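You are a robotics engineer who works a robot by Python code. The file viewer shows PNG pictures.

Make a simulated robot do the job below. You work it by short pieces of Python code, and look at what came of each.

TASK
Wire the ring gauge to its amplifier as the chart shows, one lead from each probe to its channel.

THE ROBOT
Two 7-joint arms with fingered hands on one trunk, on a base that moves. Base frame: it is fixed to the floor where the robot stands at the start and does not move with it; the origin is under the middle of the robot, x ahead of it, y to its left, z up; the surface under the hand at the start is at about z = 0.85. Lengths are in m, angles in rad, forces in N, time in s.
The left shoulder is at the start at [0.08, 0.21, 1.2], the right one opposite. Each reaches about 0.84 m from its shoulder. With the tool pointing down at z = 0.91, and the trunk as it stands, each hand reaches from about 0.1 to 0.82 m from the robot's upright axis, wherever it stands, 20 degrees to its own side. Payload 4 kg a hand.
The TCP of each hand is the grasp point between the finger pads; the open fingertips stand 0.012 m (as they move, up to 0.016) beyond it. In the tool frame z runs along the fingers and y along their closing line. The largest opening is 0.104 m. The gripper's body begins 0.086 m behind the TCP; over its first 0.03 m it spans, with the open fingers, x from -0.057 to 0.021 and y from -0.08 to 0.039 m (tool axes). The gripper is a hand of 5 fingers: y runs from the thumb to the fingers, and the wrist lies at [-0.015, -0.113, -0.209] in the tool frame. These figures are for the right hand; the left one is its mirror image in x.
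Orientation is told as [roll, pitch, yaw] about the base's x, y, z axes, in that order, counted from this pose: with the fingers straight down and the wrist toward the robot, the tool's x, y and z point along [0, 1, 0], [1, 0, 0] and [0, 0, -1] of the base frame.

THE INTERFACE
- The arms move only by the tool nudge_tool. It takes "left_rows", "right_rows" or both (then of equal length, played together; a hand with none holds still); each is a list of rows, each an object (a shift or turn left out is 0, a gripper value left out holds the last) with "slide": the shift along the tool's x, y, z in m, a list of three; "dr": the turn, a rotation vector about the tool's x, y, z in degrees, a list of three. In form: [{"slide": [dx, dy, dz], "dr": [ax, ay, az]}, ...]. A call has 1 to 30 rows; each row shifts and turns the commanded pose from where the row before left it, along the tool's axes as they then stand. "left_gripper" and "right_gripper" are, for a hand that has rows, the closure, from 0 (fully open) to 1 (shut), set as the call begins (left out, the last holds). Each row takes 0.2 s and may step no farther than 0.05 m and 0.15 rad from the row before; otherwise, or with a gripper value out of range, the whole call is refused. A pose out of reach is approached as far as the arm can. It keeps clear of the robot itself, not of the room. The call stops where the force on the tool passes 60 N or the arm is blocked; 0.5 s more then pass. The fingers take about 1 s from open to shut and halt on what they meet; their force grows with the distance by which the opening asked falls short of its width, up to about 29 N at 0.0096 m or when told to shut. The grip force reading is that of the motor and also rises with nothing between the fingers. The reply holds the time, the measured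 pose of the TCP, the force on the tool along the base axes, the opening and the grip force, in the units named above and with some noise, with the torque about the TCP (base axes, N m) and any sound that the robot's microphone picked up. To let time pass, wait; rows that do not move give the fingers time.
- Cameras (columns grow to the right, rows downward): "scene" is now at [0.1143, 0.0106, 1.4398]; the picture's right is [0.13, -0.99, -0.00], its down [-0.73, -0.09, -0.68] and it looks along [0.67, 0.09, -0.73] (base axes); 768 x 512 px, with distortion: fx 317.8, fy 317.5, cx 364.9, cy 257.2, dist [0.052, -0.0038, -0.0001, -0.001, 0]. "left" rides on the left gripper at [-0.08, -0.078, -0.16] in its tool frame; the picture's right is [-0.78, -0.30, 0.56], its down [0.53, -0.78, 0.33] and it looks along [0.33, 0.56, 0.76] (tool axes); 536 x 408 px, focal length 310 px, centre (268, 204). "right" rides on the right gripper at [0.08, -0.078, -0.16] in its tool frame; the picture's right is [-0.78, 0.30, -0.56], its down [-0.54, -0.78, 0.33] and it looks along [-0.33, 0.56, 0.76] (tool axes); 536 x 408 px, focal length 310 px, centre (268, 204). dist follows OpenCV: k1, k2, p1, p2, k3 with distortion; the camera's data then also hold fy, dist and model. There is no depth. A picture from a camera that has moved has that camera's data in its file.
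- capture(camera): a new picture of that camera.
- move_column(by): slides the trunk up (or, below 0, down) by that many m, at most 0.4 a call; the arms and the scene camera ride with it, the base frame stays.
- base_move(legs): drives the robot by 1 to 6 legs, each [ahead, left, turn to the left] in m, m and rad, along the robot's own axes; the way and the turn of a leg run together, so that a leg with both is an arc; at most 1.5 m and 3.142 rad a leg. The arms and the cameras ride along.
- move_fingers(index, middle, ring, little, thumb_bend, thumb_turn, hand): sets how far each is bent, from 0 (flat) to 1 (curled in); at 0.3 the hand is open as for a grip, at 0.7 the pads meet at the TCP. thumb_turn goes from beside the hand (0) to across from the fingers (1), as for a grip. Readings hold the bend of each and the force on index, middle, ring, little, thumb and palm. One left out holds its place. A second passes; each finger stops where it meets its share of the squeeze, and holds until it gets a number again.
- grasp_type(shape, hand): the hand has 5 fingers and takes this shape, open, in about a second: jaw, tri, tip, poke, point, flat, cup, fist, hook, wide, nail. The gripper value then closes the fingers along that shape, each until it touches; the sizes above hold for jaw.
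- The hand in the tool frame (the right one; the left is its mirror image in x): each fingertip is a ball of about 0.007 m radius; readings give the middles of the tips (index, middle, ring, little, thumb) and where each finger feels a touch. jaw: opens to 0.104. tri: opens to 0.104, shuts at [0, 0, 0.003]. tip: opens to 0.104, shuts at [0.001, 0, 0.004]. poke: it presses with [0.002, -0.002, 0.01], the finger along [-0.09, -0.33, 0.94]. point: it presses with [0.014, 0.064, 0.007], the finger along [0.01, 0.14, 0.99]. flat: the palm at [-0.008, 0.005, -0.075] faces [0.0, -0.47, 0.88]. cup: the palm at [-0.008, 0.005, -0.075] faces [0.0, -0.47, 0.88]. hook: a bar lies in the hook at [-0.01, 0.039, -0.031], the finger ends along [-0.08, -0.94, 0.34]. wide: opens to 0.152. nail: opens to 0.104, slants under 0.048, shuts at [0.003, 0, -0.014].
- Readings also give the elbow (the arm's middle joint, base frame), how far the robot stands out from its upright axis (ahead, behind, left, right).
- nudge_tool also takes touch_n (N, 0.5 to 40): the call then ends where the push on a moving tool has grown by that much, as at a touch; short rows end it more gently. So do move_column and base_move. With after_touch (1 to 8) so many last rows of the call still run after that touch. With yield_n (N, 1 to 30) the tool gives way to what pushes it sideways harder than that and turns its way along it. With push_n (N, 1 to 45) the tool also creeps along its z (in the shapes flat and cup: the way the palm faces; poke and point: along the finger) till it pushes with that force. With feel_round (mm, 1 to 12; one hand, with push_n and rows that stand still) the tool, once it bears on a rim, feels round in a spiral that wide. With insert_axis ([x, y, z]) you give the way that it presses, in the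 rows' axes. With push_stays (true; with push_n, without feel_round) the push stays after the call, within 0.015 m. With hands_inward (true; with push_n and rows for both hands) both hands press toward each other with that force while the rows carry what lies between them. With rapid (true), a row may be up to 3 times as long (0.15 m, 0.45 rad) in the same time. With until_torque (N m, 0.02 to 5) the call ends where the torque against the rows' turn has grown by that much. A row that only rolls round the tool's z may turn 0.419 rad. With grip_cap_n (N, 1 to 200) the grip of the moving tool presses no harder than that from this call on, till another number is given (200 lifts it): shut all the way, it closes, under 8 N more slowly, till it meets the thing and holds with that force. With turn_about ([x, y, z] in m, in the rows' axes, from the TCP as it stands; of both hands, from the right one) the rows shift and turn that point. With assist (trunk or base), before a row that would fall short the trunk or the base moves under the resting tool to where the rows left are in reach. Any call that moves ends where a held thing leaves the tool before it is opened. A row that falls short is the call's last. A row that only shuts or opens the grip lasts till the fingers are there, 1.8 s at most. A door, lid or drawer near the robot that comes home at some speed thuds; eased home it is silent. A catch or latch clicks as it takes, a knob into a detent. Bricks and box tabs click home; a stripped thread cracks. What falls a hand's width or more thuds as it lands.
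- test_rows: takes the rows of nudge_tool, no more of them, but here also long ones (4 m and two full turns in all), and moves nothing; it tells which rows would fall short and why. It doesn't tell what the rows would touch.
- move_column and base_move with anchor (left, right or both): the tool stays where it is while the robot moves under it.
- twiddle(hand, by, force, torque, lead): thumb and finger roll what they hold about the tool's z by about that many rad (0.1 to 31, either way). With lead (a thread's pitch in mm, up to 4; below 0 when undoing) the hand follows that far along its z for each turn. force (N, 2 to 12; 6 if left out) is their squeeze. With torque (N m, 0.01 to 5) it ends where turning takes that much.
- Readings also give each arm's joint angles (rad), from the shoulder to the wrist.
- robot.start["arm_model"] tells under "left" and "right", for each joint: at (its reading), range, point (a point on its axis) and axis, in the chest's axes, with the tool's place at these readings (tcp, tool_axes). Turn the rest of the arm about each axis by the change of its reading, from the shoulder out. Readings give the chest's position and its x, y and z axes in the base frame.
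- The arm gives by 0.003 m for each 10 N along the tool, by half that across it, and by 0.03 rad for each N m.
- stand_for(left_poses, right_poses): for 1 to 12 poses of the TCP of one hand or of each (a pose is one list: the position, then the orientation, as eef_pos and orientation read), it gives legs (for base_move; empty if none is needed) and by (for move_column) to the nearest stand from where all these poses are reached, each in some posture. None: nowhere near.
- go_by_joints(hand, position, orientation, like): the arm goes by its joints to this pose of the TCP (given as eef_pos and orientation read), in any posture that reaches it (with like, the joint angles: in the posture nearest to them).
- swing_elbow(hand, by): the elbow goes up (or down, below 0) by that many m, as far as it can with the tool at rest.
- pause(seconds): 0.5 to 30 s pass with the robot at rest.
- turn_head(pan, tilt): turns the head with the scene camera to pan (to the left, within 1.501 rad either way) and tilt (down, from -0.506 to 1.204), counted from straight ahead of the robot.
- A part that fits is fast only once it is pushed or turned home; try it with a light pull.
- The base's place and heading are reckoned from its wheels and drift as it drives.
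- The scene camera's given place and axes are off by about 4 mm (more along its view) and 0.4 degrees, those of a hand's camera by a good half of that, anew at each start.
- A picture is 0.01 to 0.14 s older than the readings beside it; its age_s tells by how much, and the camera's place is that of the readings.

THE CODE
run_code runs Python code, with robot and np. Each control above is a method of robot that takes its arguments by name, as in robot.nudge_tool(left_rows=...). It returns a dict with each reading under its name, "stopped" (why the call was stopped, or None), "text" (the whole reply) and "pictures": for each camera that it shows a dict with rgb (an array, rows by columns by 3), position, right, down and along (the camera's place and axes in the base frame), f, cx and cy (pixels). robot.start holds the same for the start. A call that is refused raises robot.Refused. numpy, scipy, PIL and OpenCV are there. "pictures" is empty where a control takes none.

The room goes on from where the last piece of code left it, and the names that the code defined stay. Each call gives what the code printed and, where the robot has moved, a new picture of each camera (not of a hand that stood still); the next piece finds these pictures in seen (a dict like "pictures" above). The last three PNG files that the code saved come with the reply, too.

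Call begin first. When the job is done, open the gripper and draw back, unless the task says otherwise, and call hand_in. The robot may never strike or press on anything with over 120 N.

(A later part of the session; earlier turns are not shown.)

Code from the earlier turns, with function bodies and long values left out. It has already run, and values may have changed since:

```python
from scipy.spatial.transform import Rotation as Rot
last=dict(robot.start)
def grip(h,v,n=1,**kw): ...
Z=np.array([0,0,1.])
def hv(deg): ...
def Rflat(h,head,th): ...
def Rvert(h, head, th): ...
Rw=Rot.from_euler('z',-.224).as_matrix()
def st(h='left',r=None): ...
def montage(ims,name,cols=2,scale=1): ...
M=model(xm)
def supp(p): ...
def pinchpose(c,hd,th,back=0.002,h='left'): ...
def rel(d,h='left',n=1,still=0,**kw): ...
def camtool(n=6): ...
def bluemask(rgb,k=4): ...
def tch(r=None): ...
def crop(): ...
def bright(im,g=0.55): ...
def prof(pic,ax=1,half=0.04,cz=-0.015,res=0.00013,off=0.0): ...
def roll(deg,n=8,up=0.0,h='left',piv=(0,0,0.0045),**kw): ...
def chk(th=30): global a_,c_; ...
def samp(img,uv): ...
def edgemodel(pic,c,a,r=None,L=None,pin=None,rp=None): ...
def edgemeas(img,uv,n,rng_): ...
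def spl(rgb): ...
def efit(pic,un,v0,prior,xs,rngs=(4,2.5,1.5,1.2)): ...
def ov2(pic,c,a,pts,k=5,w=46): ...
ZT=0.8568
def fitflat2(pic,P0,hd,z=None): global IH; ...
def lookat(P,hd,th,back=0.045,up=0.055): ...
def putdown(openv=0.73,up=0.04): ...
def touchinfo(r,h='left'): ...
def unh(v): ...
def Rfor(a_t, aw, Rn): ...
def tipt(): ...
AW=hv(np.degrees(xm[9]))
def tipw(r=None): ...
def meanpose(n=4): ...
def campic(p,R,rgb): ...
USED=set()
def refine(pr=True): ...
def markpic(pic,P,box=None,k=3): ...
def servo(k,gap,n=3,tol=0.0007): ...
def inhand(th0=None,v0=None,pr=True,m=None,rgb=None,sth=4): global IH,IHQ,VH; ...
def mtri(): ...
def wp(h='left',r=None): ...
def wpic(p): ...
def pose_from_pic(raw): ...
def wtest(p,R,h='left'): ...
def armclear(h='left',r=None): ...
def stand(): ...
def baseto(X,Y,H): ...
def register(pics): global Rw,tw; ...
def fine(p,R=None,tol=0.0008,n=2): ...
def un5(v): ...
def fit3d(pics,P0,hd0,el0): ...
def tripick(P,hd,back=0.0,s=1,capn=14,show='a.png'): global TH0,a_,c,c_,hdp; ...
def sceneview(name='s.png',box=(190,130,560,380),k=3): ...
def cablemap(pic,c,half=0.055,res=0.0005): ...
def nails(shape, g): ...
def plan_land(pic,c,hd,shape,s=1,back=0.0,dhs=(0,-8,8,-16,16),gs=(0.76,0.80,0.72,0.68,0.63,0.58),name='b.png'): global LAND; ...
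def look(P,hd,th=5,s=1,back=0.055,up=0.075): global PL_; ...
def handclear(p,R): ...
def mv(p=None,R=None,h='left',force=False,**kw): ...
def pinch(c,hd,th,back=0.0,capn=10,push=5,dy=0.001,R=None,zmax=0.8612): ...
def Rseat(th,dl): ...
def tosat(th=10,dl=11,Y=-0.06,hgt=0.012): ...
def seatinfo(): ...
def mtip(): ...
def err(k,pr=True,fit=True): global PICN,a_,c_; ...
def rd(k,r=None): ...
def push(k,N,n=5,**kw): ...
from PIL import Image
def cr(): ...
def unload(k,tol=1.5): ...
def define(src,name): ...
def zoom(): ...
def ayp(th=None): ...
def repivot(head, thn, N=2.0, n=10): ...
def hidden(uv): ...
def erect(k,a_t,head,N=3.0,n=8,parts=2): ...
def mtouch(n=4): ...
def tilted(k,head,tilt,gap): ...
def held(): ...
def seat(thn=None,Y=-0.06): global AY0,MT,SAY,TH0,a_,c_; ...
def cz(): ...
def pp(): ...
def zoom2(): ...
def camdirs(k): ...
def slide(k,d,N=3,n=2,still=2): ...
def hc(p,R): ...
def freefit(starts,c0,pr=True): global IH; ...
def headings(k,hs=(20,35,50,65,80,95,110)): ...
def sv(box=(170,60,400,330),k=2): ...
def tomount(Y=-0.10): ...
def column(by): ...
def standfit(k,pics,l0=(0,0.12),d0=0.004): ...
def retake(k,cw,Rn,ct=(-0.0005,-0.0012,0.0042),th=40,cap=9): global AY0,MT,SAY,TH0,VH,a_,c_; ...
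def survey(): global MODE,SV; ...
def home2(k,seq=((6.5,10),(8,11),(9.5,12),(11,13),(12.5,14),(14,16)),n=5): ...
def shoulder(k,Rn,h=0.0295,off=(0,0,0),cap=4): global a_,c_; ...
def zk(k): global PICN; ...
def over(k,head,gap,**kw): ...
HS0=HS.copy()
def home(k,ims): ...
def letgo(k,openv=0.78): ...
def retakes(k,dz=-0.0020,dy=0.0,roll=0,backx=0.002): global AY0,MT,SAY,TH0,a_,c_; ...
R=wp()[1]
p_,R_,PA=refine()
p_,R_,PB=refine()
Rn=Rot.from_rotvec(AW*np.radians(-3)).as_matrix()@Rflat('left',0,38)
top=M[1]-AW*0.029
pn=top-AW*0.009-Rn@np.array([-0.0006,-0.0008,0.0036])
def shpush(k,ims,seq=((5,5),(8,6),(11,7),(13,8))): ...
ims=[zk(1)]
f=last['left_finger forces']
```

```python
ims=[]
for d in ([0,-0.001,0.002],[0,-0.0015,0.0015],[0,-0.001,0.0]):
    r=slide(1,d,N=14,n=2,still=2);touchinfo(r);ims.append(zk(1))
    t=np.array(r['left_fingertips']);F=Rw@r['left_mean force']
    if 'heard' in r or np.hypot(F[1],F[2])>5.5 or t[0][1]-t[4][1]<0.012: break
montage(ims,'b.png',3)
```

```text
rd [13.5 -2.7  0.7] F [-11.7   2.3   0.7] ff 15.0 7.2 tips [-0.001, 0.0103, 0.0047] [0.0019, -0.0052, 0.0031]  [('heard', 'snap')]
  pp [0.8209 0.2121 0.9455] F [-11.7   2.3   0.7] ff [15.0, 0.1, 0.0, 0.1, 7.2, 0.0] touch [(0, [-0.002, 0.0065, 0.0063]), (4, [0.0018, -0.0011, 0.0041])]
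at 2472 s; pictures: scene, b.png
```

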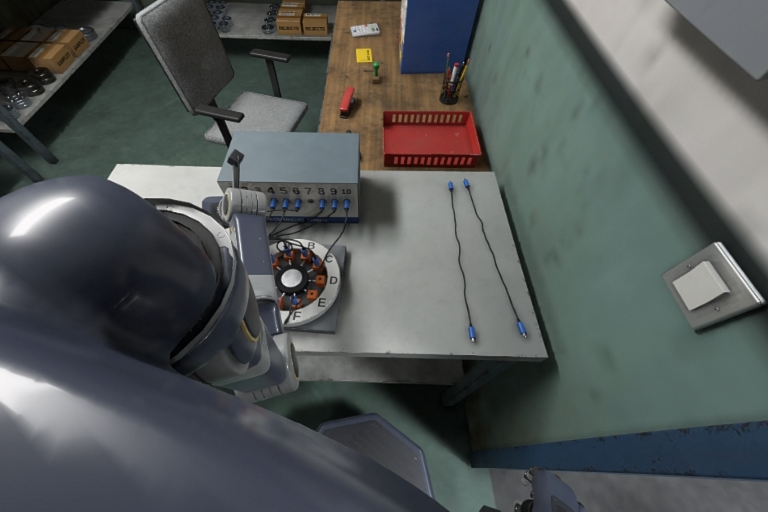

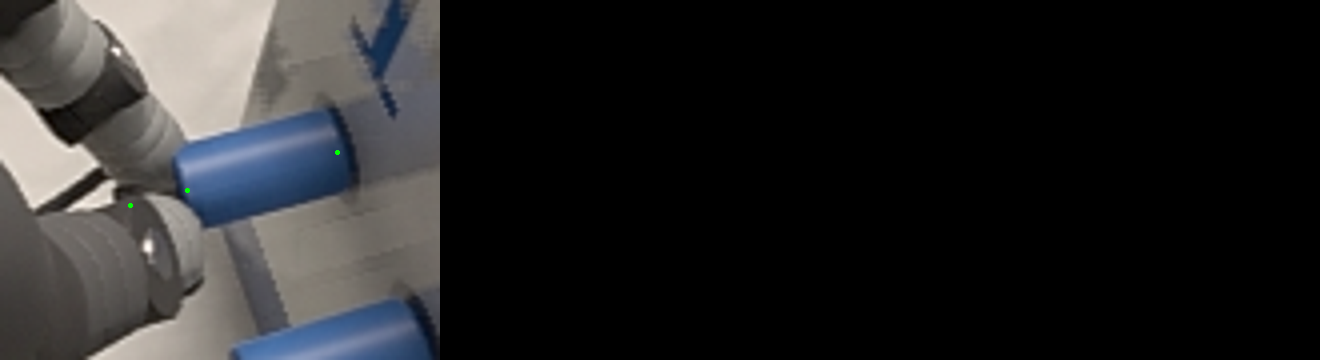

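```python
USED.add(1);rel([-0.004,0.002,0],n=2,grip_cap_n=4);unload(1);grip('left',0.84,n=3)
p,R=wp();mv(p+[-0.006,0,0.035],step=0.012,q=True,force=True);print(handclear(*wp())[:3])
HS=HS0.copy();ROLL=0
mv([0.805,0.17,1.05],Rflat('left',0,28),step=0.02,q=True)
survey();print(USED)
```

```text
rd [11.9 -3.1  1.1] F [-1.   1.5  0.3] ff 5.5 2.8 tips [-0.001, 0.0103, 0.0047] [0.001, -0.0072, 0.0026]  []
[(0.0297, 'chart', 'heel2'), (0.0357, 'amp', 'iDIP'), (0.0397, 'plug1', 'iDIP')]
refine ['D', 'E', 3, 7] [-0.      0.0006 -0.0006  0.0008  0.0004  0.0009] res 0.13
{1, 2, 4, 5, 6, 'H', 'A', 8, 10, 9, 'C', 'G', 'B', 'F', 'K', 'J'}
at 2484 s; pictures: scene, left, t.png
```

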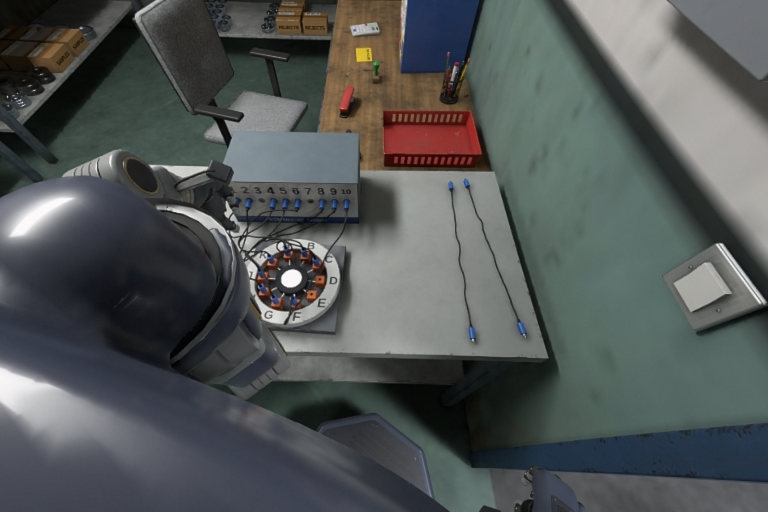

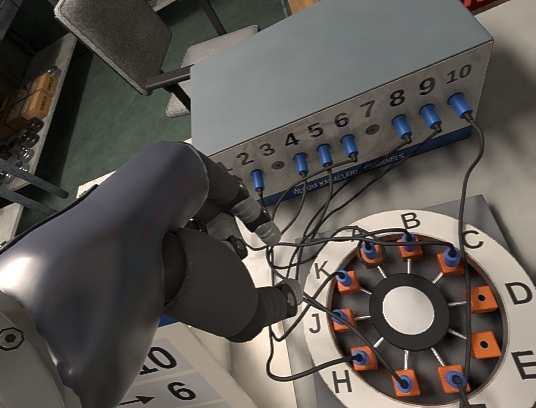

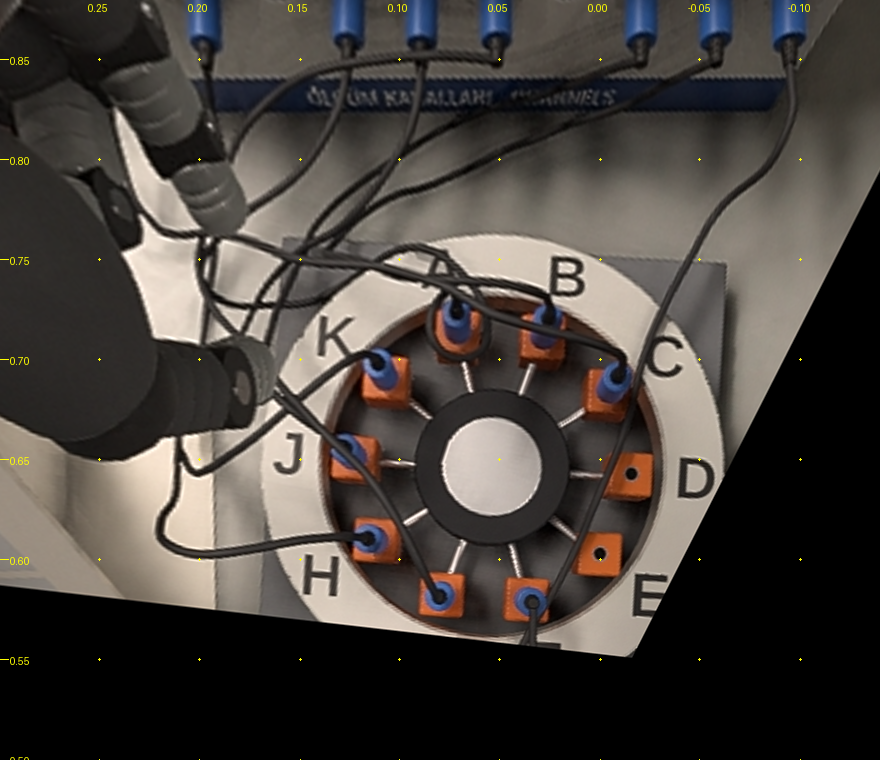

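```python
mv([0.64,-0.05,1.05],Rflat('left',-120,8),q=True)
mv([0.60,-0.24,1.0],Rflat('left',-160,8),q=True)
c,hd=look([0.529,-0.377,ZT],-180,th=8);i0=IH;st()
p,R=pinchpose(c,hd,8);print(wtest(p-Z*0.005,R),handclear(p,R)[:3])
pick(c,hd,g=0.76,back=0.003)
montage([i0,IH],'b.png',2)
mv([0.50,-0.30,0.91],step=0.02,q=True);held()
mv([0.45,-0.22,0.96],Rflat('left',-175,10),step=0.02,q=True);held()
mv([0.37,-0.23,0.98],Rflat('left',-165,12),step=0.02);held()
sceneview()
```

```text
flat [ 0.5286 -0.3754  0.8568] hd -181.6 (51, 0.24)
l t 2492.1 stop None p [ 0.585  -0.3835  0.9324] z [-0.14  0.   -0.99] F [ 0.7 -0.5 -0.3] gap 0.025 gf 0.1 clr (0.223, 'table') el [ 0.48 -0.02  1.07] q [ 0.25  0.46 -0.68  1.37  0.74 -1.24 -0.54]
every row is in reach [(0.0135, 'table', 'iDIP'), (0.1336, 'wall', 'iPIP'), (0.2213, 'ring', 'wrist')]
  pp [ 0.5319 -0.3774  0.8583] F [-0.   0.3  3.4] ff [0.1, 0.0, 0.0, 0.1, 5.7, 0.1] touch [(4, [0.0069, -0.0218, 0.0109])] 
  off [ 0.0004 -0.0007  0.    ]
  pp [ 0.5318 -0.3773  0.8584] F [-0.   1.4  4.5] ff [7.8, 0.0, 0.1, 0.1, 12.4, 0.0] touch [(0, [-0.0015, 0.0048, 0.0047]), (4, [0.0019, -0.01, 0.0065])] 
  pp [ 0.5325 -0.3765  0.87  ] F [-0.5  0.3 -0.3] ff [7.8, 0.0, 0.0, 0.0, 7.7, 0.0] touch [(0, [-0.0006, 0.0059, 0.0053]), (4, [0.0004, -0.0093, 0.0041])] 
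inhand c [-0.0005 -0.003   0.0069] th 1.4 ay -5.0 k 0.999 ahead -0.0002 lat [ 0.0001 -0.001   0.0012] (39, 0.18) tip [-0.0227 -0.0049  0.0075]
l t 2507.0 stop None p [ 0.3717 -0.2286  0.9777] z [-0.2  -0.05 -0.98] F [0.1 1.1 0.1] gap 0.0062 gf 8.1 clr (0.339, 'table') el [0.16 0.07 1.13] q [ 0.39 -0.73 -0.59  2.3   0.17 -1.28 -0.67]
at 2507 s; pictures: scene, left, b.png, s.png
```

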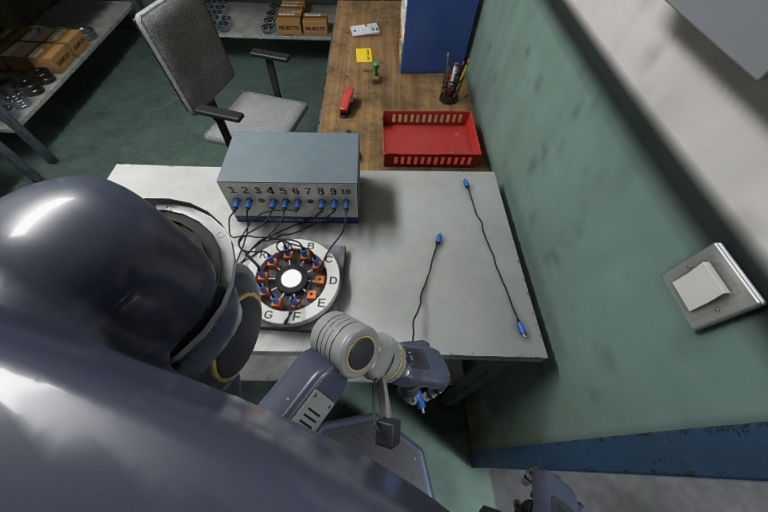

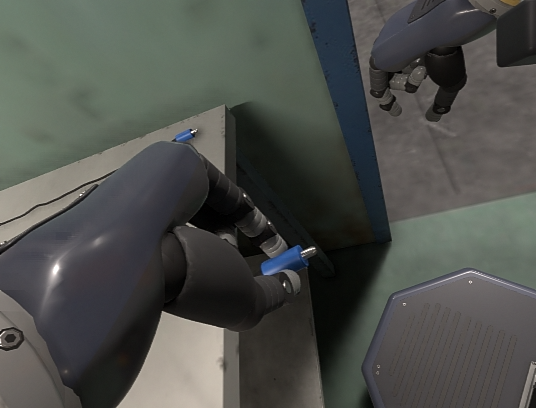

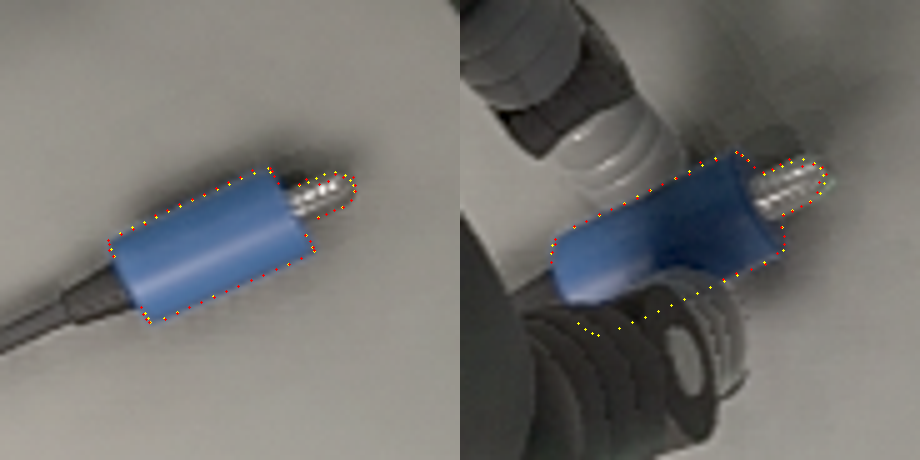

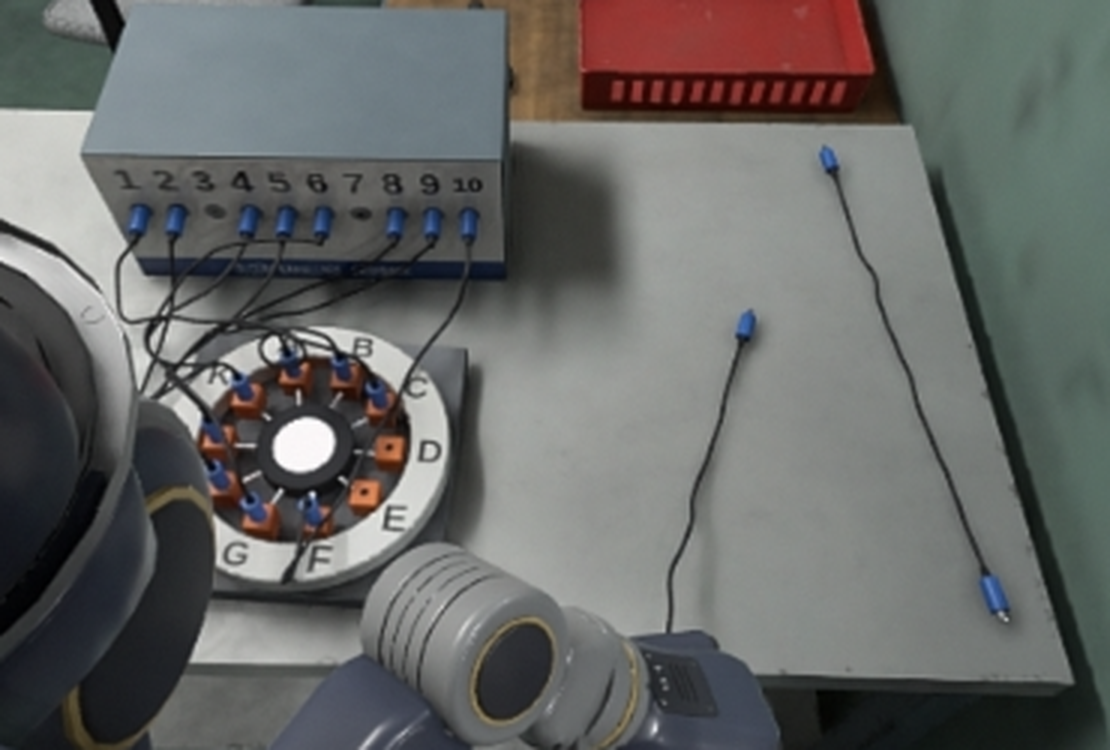

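```python
mv([0.52,-0.17,1.06],Rflat('left',-135,10),step=0.025,q=True);held()
mv([0.68,-0.09,1.06],Rflat('left',-100,10),step=0.025,q=True);held()
mv([0.79,-0.05,1.045],Rflat('left',-90,10),step=0.025,q=True);held();tch()
seatedge(43,-0.045)
headings('D',(35,50,65,80,95,110))
```

```text
t 2515.0 gap 0.0057 ff [7.4, 0.0, 0.0, 0.0, 7.4, 0.0] touch [(0, [-0.0009, 0.0042, 0.0052]), (4, [0.0005, -0.0091, 0.0033])] tips [-0.0009, 0.0085, 0.0038] [0.0007, -0.0156, 0.0022] F [ 1.2  0.  -0.3]
inhand c [-0.0013 -0.0034  0.0075] th 6.6 ay -2.6 k 1.000 ahead 0.0009 lat [ 0.0001 -0.0004  0.0005] (27, 0.19) tip [-0.0233 -0.0044  0.0101]
  pp [ 0.8583 -0.043   1.0194] F [-0.4 -0.5  0.8] ff [3.7, 0.0, 0.0, 0.0, 4.0, 0.0] touch [(0, [-0.0016, 0.004, 0.005]), (4, [0.0004, -0.0089, 0.0041])] stopped in row 9 (left hand): the force on the tool changed by as much as was asked; the c
  pp [ 0.8594 -0.0408  1.0195] F [0.4 0.  1. ] ff [3.8, 0.1, 0.0, 0.0, 3.6, 0.0] touch [(0, [-0.0003, 0.0052, 0.005]), (4, [0.0001, -0.0082, 0.0056])] 
  pp [ 0.8594 -0.0408  1.0193] F [ 0.4 -0.4  2.1] ff [3.9, 0.0, 0.0, 0.1, 3.5, 0.0] touch [(0, [-0.0007, 0.0047, 0.005]), (4, [-0.0002, -0.0084, 0.0055])] 
  pp [ 0.8592 -0.0393  1.0209] F [-0.2  0.3  0.7] ff [4.0, 0.0, 0.1, 0.1, 3.8, 0.1] touch [(0, [-0.0004, 0.005, 0.0048]), (4, [-0.0002, -0.0086, 0.0042])] 
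inhand c [-0.0012 -0.0042  0.0059] th 42.9 ay 2.7 k 1.001 ahead 0.0007 lat [-0.0001 -0.0018  0.    ] (33, 0.18) tip [-0.0174 -0.0032  0.0209]
  plug at [ 0.8553 -0.0419  1.0191] [ 0.0437 -0.999   0.0031]
  pp [ 0.8609 -0.0417  1.0176] F [-0.  -0.3  2.6] ff [4.7, 0.0, 0.0, 0.0, 4.3, 0.0] touch [(0, [-0.0008, 0.0046, 0.0047]), (4, [0.0001, -0.0094, 0.0034])] 
  pp [ 0.8612 -0.0412  1.0182] F [-0.1 -0.6  4.9] ff [4.5, 0.0, 0.1, 0.1, 5.0, 0.0] touch [(0, [-0.0014, 0.005, 0.0047]), (4, [0.0001, -0.0088, 0.0043])] 
  pp [ 0.8614 -0.0395  1.0164] F [-0.8 -0.1  5.8] ff [6.2, 0.0, 0.1, 0.0, 4.5, 0.0] touch [(0, [-0.0005, 0.006, 0.0062]), (4, [-0.001, -0.0099, 0.0028])] 
  t 2529.7 gap 0.0073 ff [7.0, 0.0, 0.0, 0.0, 7.3, 0.0] touch [(0, [-0.0004, 0.0035, 0.0053]), (4, [0.0012, -0.0101, 0.0045])] tips [-0.0011, 0.0087, 0.0046] [0.0008, -0.0145, 0.0032] F [ 0.2  0.8 -0.3]
MT [ 0.0006 -0.0023  0.0041] [-0.0002 -0.0026  0.0043]
inhand c [-0.0009 -0.0036  0.0068] th 45.8 ay 0.7 k 1.000 ahead 0.0030 lat [ 0.0006 -0.0013  0.0006] (38, 0.16) tip [-0.0164 -0.0033  0.0228]
35 [(0.03, 'plugF', 'tMP'), (0.0406, 'plate', 'iDIP'), (0.0425, 'plugC', 'iDIP')] [(0.52, 0.23, 'table')]
50 [(0.0353, 'plugC', 'iDIP'), (0.0368, 'plugF', 'tIP'), (0.0406, 'plate', 'iDIP')] [(0.03, 0.23, 'table')]
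65 [(0.0272, 'plugC', 'iDIP'), (0.0406, 'plate', 'iDIP'), (0.0444, 'plugF', 'tIP')] [(0.66, 0.23, 'table')]
80 [(0.0184, 'plugC', 'iDIP'), (0.0406, 'plate', 'iDIP'), (0.0533, 'plugF', 'tIP')] [(0.28, 0.21, 'chart')]
95 [(0.0093, 'plugC', 'iDIP'), (0.0406, 'plate', 'iDIP'), (0.052, 'plugB', 'iDIP')] [(0.19, 0.22, 'table')]
110 [(0.0002, 'plugC', 'iDIP'), (0.0406, 'plate', 'iDIP'), (0.0434, 'plugB', 'iDIP')] [(0.19, 0.23, 'table')]
at 2531 s; pictures: scene, left, b.png
```

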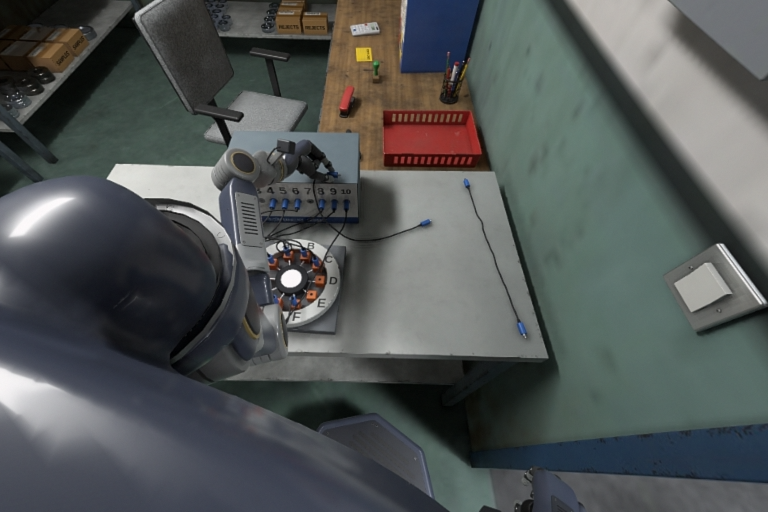

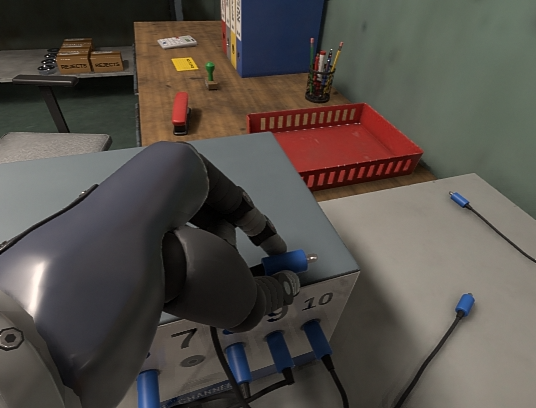

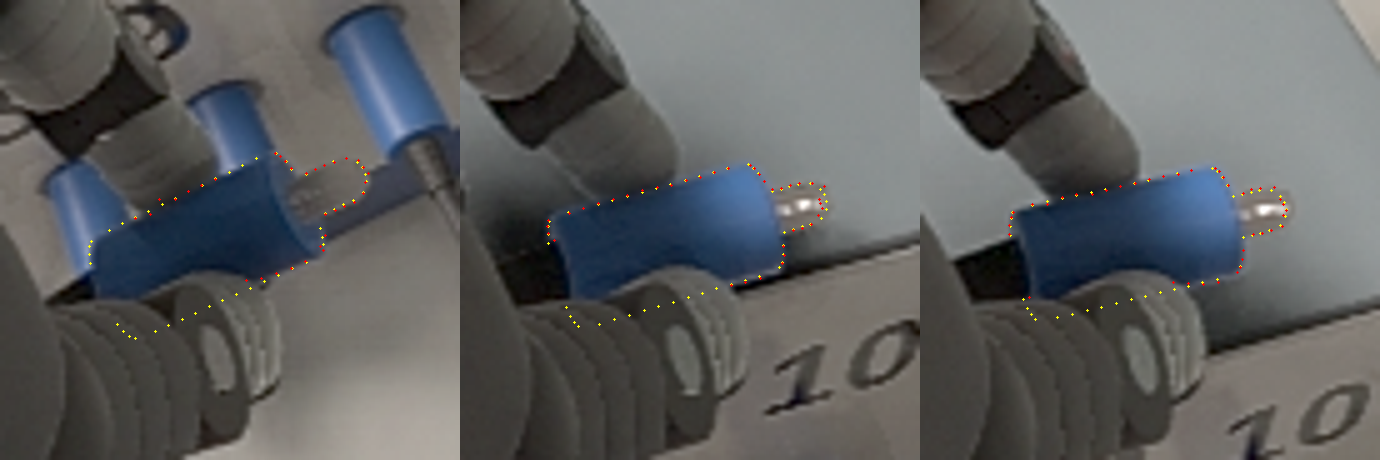

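```python
TH0=43.5;toprobe('D',68,via=[0.625,-0.02,1.04])
```

```text
l t 2538.1 stop None p [ 0.6463 -0.0224  0.9642] z [ 0.25  0.64 -0.72] F [-0.2  0.   0.1] gap 0.0077 gf 7.0 clr (0.269, 'table') el [0.23 0.03 1.08] q [ 0.52 -0.4  -0.46  2.03 -0.94 -1.07 -0.  ]
  t 2539.8 gap 0.006 ff [6.9, 0.0, 0.0, 0.0, 6.8, 0.0] touch [(0, [-0.0005, 0.0054, 0.0047]), (4, [0.0004, -0.0079, 0.0047])] tips [-0.0015, 0.01, 0.0042] [0.0, -0.0144, 0.0026] F [-0.5 -0.1 -0.5]
refine ['D', 'E'] [-0.0008 -0.0002 -0.0006 -0.0003 -0.0001  0.0003] res 0.06
  tip-hole mm [-0.  -5.  39.6] axis [-0.1   -0.101 -0.99 ] th 38.7 ay -2.6 (28, 0.22) by readings [-0.9 -3.5 40.3]
at 2540 s; pictures: scene, left, b.png
```

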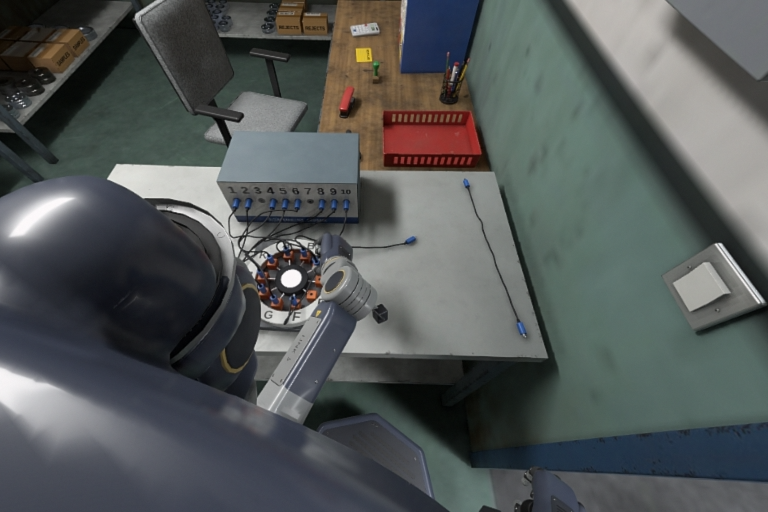

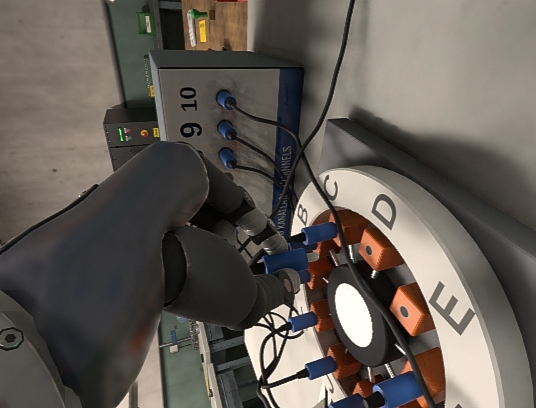

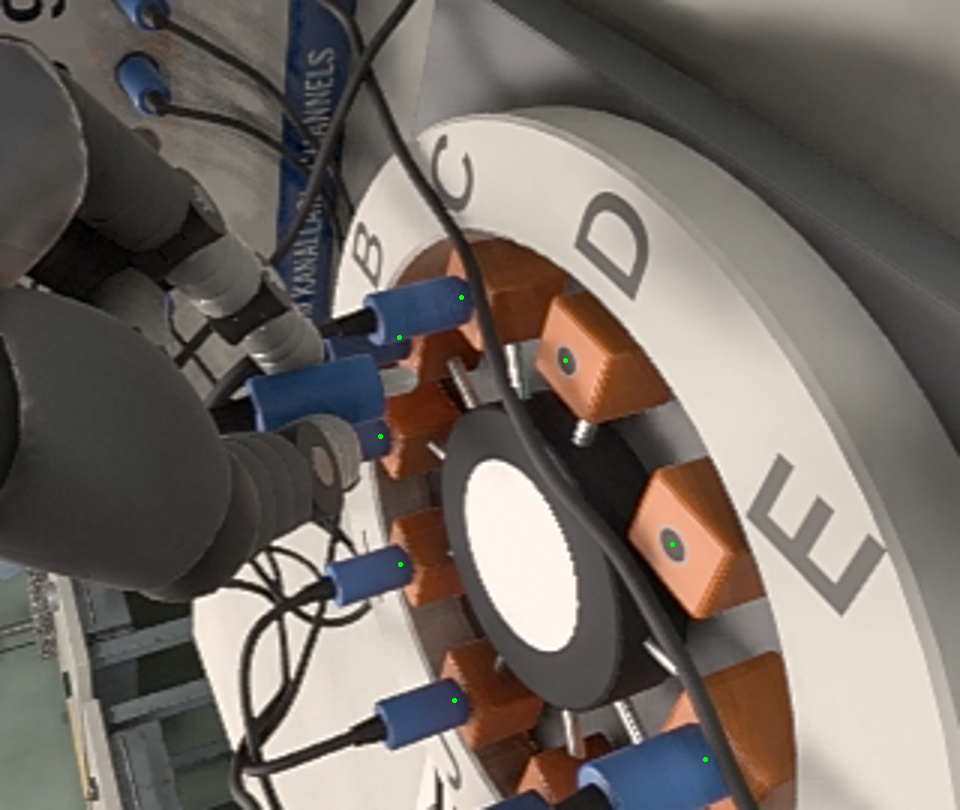

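```python
TH0=40;ims=[lineup('D',68)]
o,v,u=enter('D',ims)
if o[2]>0.0005: o=sink('D',ims)
Image.fromarray(np.hstack(ims)).save('b.png');tch()
```

```text
tip-hole mm [ 3.5  2.3 15.8] axis [ 0.007  0.009 -1.   ] th 39.0 ay -2.4 (31, 0.2) by readings [ 2.5  2.5 14.2]
  tip-hole mm [1.9 1.3 8.4] axis [ 0.059  0.059 -0.997] th 43.4 ay -0.5 (34, 0.3) by readings [ 0.5 -0.3  7.6]
  tip-hole mm [-2.  -3.8  2.5] axis [-0.019 -0.095 -0.995] th 33.5 ay -1.4 (28, 0.28) by readings [-3.5 -3.7  3.2]
  tip-hole mm [0.  0.8 5.6] axis [ 0.028 -0.037 -0.999] th 37.7 ay -0.1 (32, 0.28) by readings [-1.   1.5  4.1]
  rd [-1.3 -0.3 -2.6] F [-0.1 -0.   2. ] ff 6.5 6.8 tips [-0.0012, 0.0092, 0.0036] [0.0003, -0.0141, 0.0032]  []
  middle: view 0.4 across 0.7 depth 1.6 mm; lean across -0.8, th 43.6 (30, 0.27)
  rd [-1.7 -1.2 -4.4] F [-0.5 -0.1  3.4] ff 9.0 9.1 tips [-0.0007, 0.0079, 0.004] [0.0003, -0.0141, 0.0032]  []
  middle: view -0.4 across 0.3 depth 1.8 mm; lean across -1.1, th 43.2 (26, 0.31)
  rd [-1.6 -0.9 -4.3] F [ 0.4 -0.8  3.1] ff 9.0 9.0 tips [-0.0007, 0.0079, 0.004] [0.0003, -0.0141, 0.0032]  []
  rd [-0.6 -0.3 -4.1] F [ 0.2 -0.3  4.2] ff 9.2 9.1 tips [-0.0007, 0.0079, 0.004] [0.0003, -0.0141, 0.0032]  []
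  middle: view 0.7 across 0.2 depth 2.5 mm; lean across -0.2, th 41.9 (26, 0.33)
  rd [-0.6 -0.3 -4.1] F [0.  0.1 4.8] ff 9.2 9.1 tips [-0.0007, 0.0079, 0.004] [0.0003, -0.0141, 0.0032]  []
  rd [-0.9 -0.4 -4.4] F [ 0.1 -0.2  4.4] ff 9.0 9.1 tips [-0.0007, 0.0079, 0.004] [0.0003, -0.0141, 0.0032]  []
  middle: view 1.2 across 0.7 depth 2.9 mm; lean across -0.9, th 41.5 (26, 0.38)
  rd [-1.7 -1.7 -4.3] F [-0.2  0.6  3.7] ff 9.0 8.3 tips [-0.0007, 0.0079, 0.004] [-0.0016, -0.0147, 0.0023]  []
  t 2554.6 gap 0.0071 ff [9.0, 0.0, 0.1, 0.0, 8.3, 0.0] touch [(0, [-0.0007, 0.0049, 0.0041]), (4, [0.0, -0.0094, 0.0043])] tips [-0.0007, 0.0079, 0.004] [-0.0016, -0.0147, 0.0023] F [-0.2  0.6  3.7]
at 2555 s; pictures: scene, left, b.png
```

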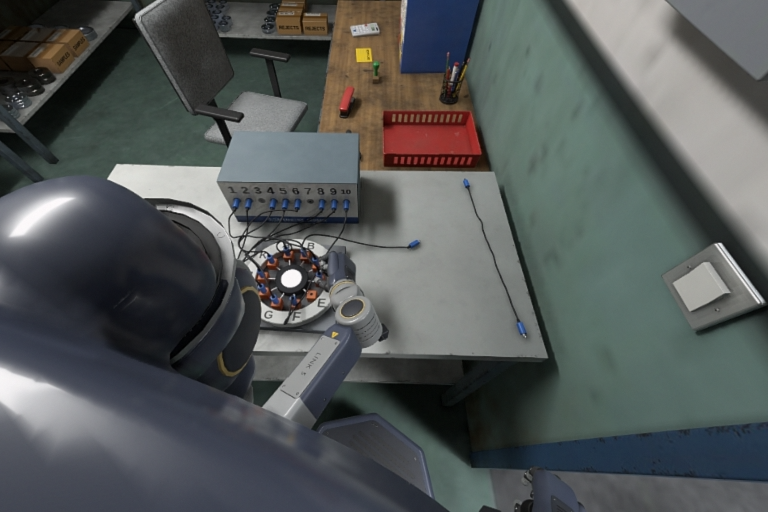

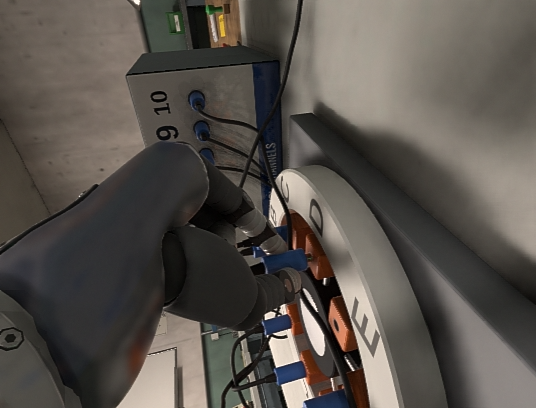

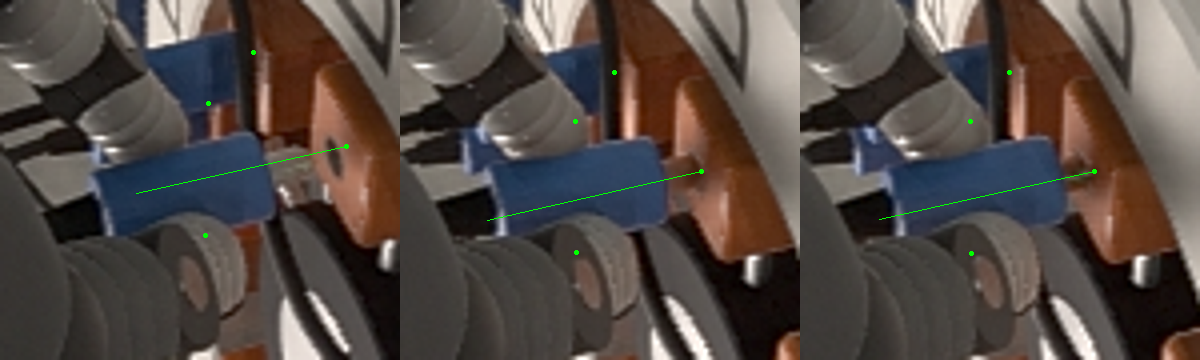

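```python
ims=[];ok=home('D',ims);print(ok);tch()
if ok: r=push('D',11.5,n=4)
Image.fromarray(zk('D')).save('b.png')
```

```text
rd [-1.4 -0.8 -5.7] F [ 0.4 -0.2  5.6] ff 9.7 8.8 tips [-0.0011, 0.0095, 0.0044] [0.0001, -0.013, 0.0033]  []
  rd [-0.8 -2.4 -6.2] F [ 0.8 -0.4  7.7] ff 11.1 10.5 tips [-0.0023, 0.0083, 0.0042] [0.0001, -0.013, 0.0033]  []
  rd [-2.4 -0.9 -7.6] F [ 0.6 -0.5  8.7] ff 13.0 11.7 tips [-0.0012, 0.0091, 0.0043] [0.0001, -0.013, 0.0033]  []
  rd [-0.9 -1.  -6.6] F [ 0.7 -0.5 10.5] ff 13.4 12.7 tips [-0.0012, 0.0091, 0.0043] [0.0001, -0.013, 0.0033]  []
  rd [ -2.9  -5.1 -17.5] F [-1.7 -5.4  6.5] ff 13.7 7.8 tips [-0.0016, 0.006, 0.0031] [-0.0001, -0.0061, 0.0022]  []
  pinch collapsed
  rd [ -4.3  -3.8 -17.9] F [-2.5 -6.5  1.5] ff 6.0 6.4 tips [-0.0016, 0.006, 0.0031] [-0.0011, -0.0065, 0.0019]  []
False
  t 2563.6 gap 0.0037 ff [6.0, 0.1, 0.0, 0.0, 6.4, 0.0] touch [(0, [0.0017, 0.0043, 0.0068]), (4, [0.0013, -0.002, 0.0051])] tips [-0.0016, 0.006, 0.0031] [-0.0011, -0.0065, 0.0019] F [-2.5 -6.5  1.5]
at 2564 s; pictures: scene, left, b.png
```

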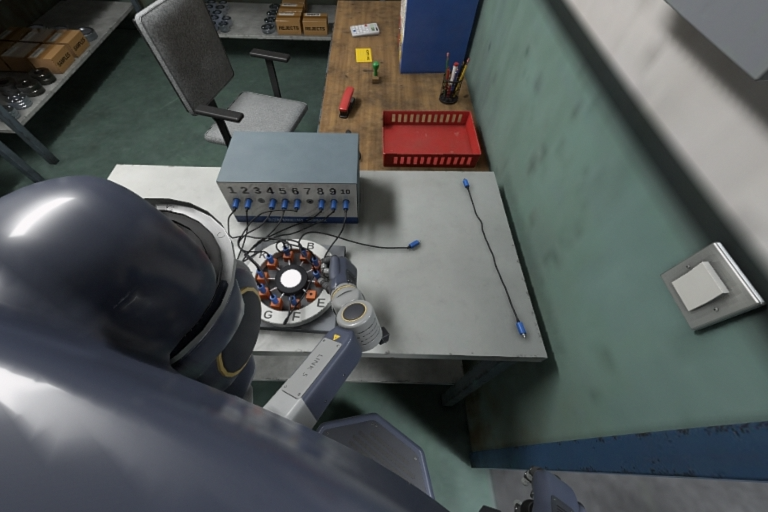

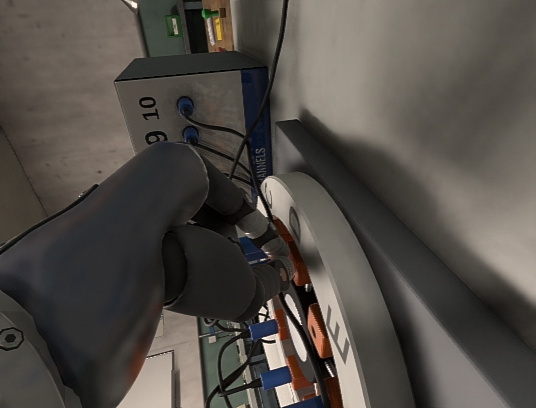

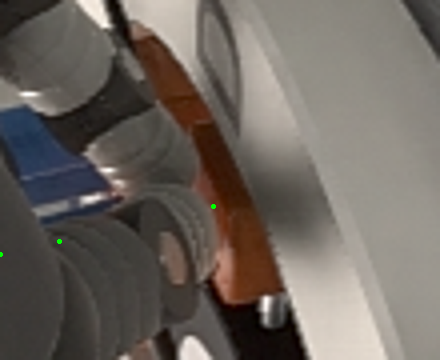

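```python
r=rel(-hv(68)*0.006+Z*0.005,n=3,still=1,grip_cap_n=4);touchinfo(r)
grip('left',0.80,n=3)
Rn=Rvert('left',68,41)
pn=M['D']+Z*0.039-Rn@np.array([-0.0006,-0.0008,0.0036])
mv(pn-hv(68)*0.014+Z*0.004,Rn,step=0.006,q=True,force=True)
p_,R_,PA=refine()
r=rel([0,-0.005,0.05],n=3)
mv([0.65,0.02,1.06],Rflat('left',-90,0),step=0.025,q=True)
p_,R_,PC=refine()
cw,aw_=standfit('D',[PA,PC],l0=(0.02,0.06),d0=0.0055)
```

```text
pp [ 0.64   -0.0238  0.9087] F [-0.4 -1.2  0.5] ff [0.0, 0.1, 0.1, 0.0, 0.1, 0.0] touch [] stopped in row 4 (left hand): the held thing left the tool; the commanded pose is now the 
refine ['E'] [ 0.0008 -0.0007 -0.0003 -0.0002 -0.0003 -0.    ] res 0.03
refine ['E', 7] [ 0.0002 -0.0016 -0.0005 -0.0011 -0.      0.0007] res 0.14
stand lean [2.5883 7.1962] depth 0.004655012574833145 off [ 0.0002 -0.0001] c [ 0.6449 -0.0144  0.9128]
at 2573 s; pictures: scene, left, a.png
```

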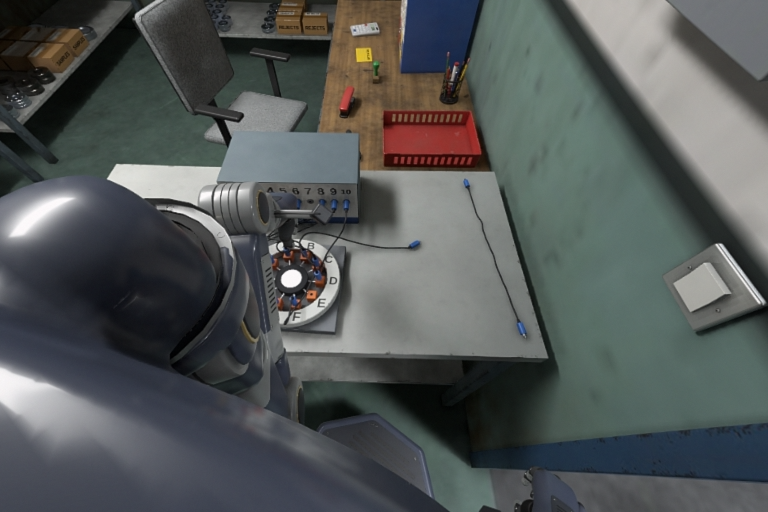

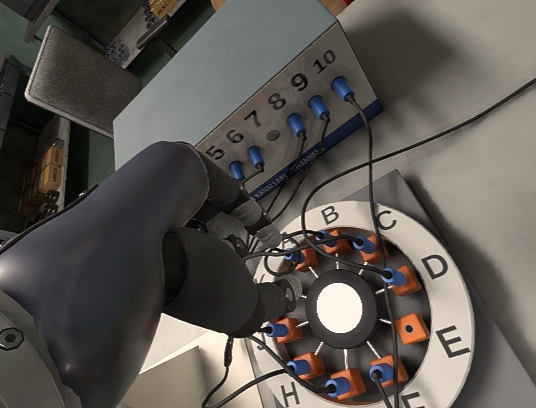

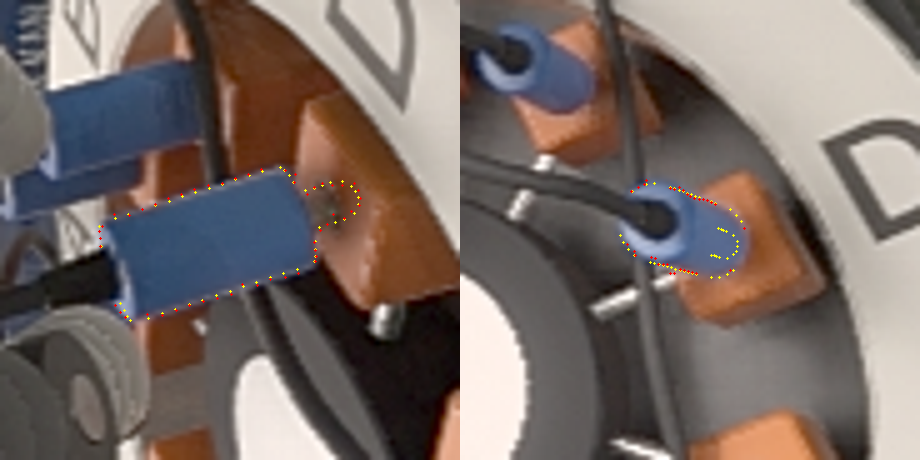

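```python
grip('left',0.80,n=1)
mv([0.635,-0.03,1.04],Rflat('left',-97,-15),step=0.025,q=True)
off=np.array([0.0018,0.0046,0]);pn=M['D']+Z*0.0385+off-Rn@np.array([-0.0006,-0.0008,0.0036])
mv(pn-hv(68)*0.02+Z*0.03,Rn,q=True);mv(pn-hv(68)*0.014+Z*0.003,Rn,step=0.01,q=True)
shoulder('D',Rn,h=0.0295,off=off);ims=[zk('D')]
f=last['left_finger forces'];t=np.array(last['left_fingertips'])
if min(f[0],f[4])>2 and t[0][1]-t[4][1]>0.0145:
    r=slide('D',-off*0.95-Rn[:,1]*0.0008,N=3,n=4,still=1);touchinfo(r);ims.append(zk('D'))
montage(ims,'b.png',3)
```

```text
pp [ 0.6499 -0.0122  0.9351] F [-0.2 -0.   0.5] ff [4.6, 0.0, 0.0, 0.0, 4.5, 0.0] touch [(0, [-0.0016, 0.0022, 0.0045]), (4, [-0.0005, -0.0032, 0.0036])] 
  rd [ 5.   4.3 -4.9] F [-0.2 -0.   0.5] ff 4.6 4.5 tips [-0.0012, 0.0071, 0.0051] [-0.0003, -0.0101, 0.0037]  []
  rd [-0.2 -0.3 -6.8] F [0.  0.1 2.4] ff 5.6 4.5 tips [-0.0012, 0.0071, 0.0051] [0.0009, -0.01, 0.0038]  []
  pp [ 0.6446 -0.0167  0.9332] F [0.  0.1 2.4] ff [5.6, 0.1, 0.0, 0.0, 4.5, 0.0] touch [(0, [-0.0015, 0.0034, 0.0053]), (4, [-0.0002, -0.0038, 0.0042])]
at 2583 s; pictures: scene, left, b.png
```

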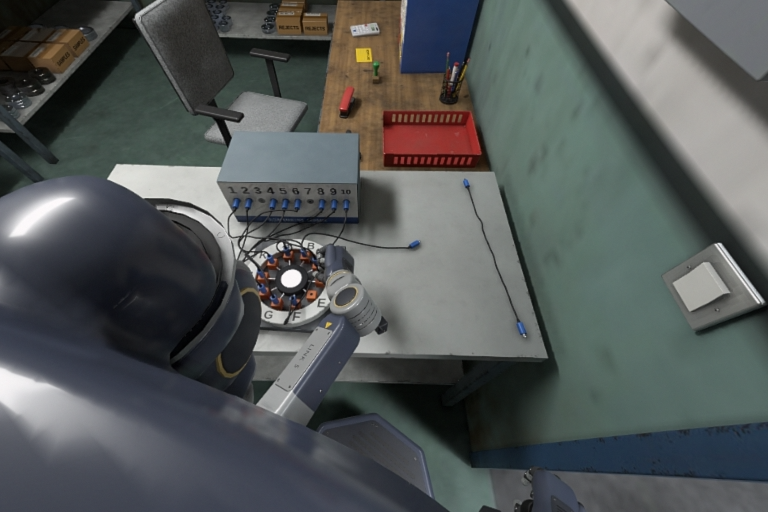

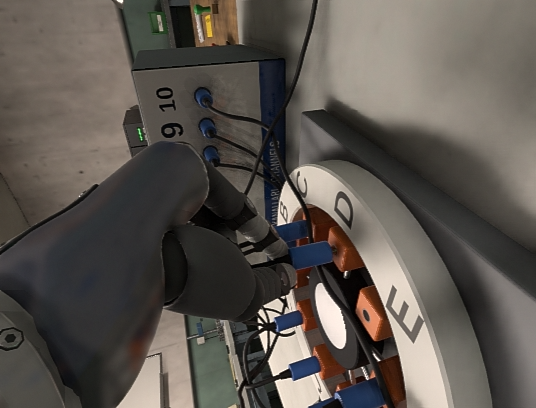

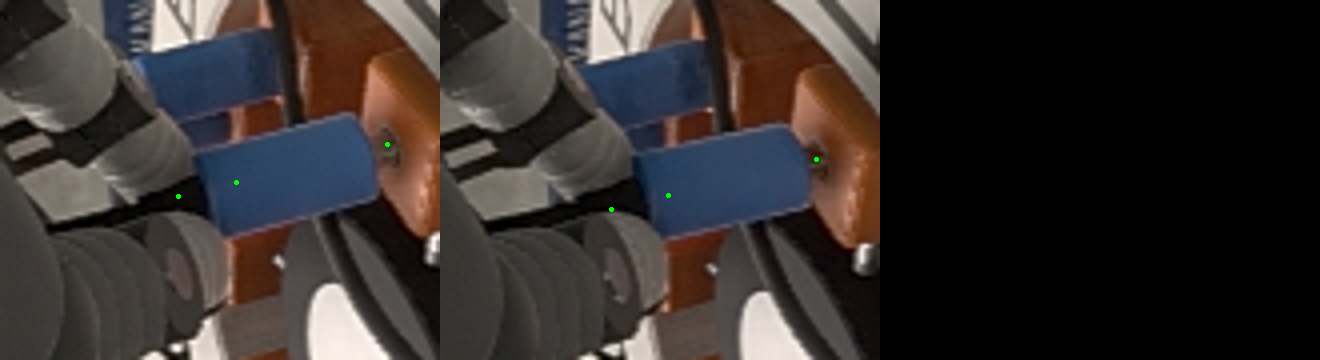

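```python
ims=[];slide('D',-Rn[:,1]*0.0015,N=4,n=2,still=1);ok=shpush('D',ims);print(ok);montage(ims,'b.png',3)
```

```text
rd [-0.2 -0.1 -7. ] F [ 1.3 -0.4  4. ] ff 6.4 4.4 tips [-0.0012, 0.0071, 0.0051] [0.0007, -0.0098, 0.0035]  []
  rd [ 0.1  0.2 -7. ] F [0.9 0.  4.6] ff 8.4 5.2 tips [-0.0012, 0.0071, 0.0051] [0.0007, -0.0098, 0.0035]  []
  pp [ 0.6449 -0.0166  0.933 ] F [0.9 0.  4.6] ff [8.4, 0.0, 0.0, 0.0, 5.2, 0.0] touch [(0, [-0.0038, 0.0039, 0.006]), (4, [-0.0002, -0.0037, 0.003])] 
  rd [-1.   0.  -6.8] F [ 1.1 -0.7  6.9] ff 10.3 6.0 tips [-0.0016, 0.0072, 0.0051] [0.0012, -0.0084, 0.0023]  []
  pp [ 0.6438 -0.0168  0.9332] F [ 1.1 -0.7  6.9] ff [10.3, 0.0, 0.0, 0.0, 6.0, 0.0] touch [(0, [-0.0036, 0.0038, 0.0059]), (4, [-0.0004, -0.0035, 0.0036])] 
  rd [-1.2 -1.  -8.9] F [ 1.4 -0.7  9. ] ff 12.5 7.2 tips [-0.0023, 0.0082, 0.0046] [0.0012, -0.0084, 0.0023]  []
  pp [ 0.6435 -0.0178  0.9311] F [ 1.4 -0.7  9. ] ff [12.5, 0.0, 0.0, 0.0, 7.2, 0.0] touch [(0, [-0.0025, 0.0036, 0.0059]), (4, [-0.0003, -0.0025, 0.0031])] 
  rd [  1.8   0.1 -12.7] F [ 1.8 -0.4  9.3] ff 13.6 8.1 tips [-0.0008, 0.0069, 0.0047] [0.002, -0.0086, 0.0027]  [('heard', 'snap')]
     ['heard: snap']
  pp [ 0.6465 -0.0167  0.9273] F [ 1.8 -0.4  9.3] ff [13.6, 0.1, 0.1, 0.0, 8.1, 0.0] touch [(0, [-0.002, 0.0038, 0.006]), (4, [0.0005, -0.0033, 0.0032])] 
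True
at 2589 s; pictures: scene, left, b.png
```

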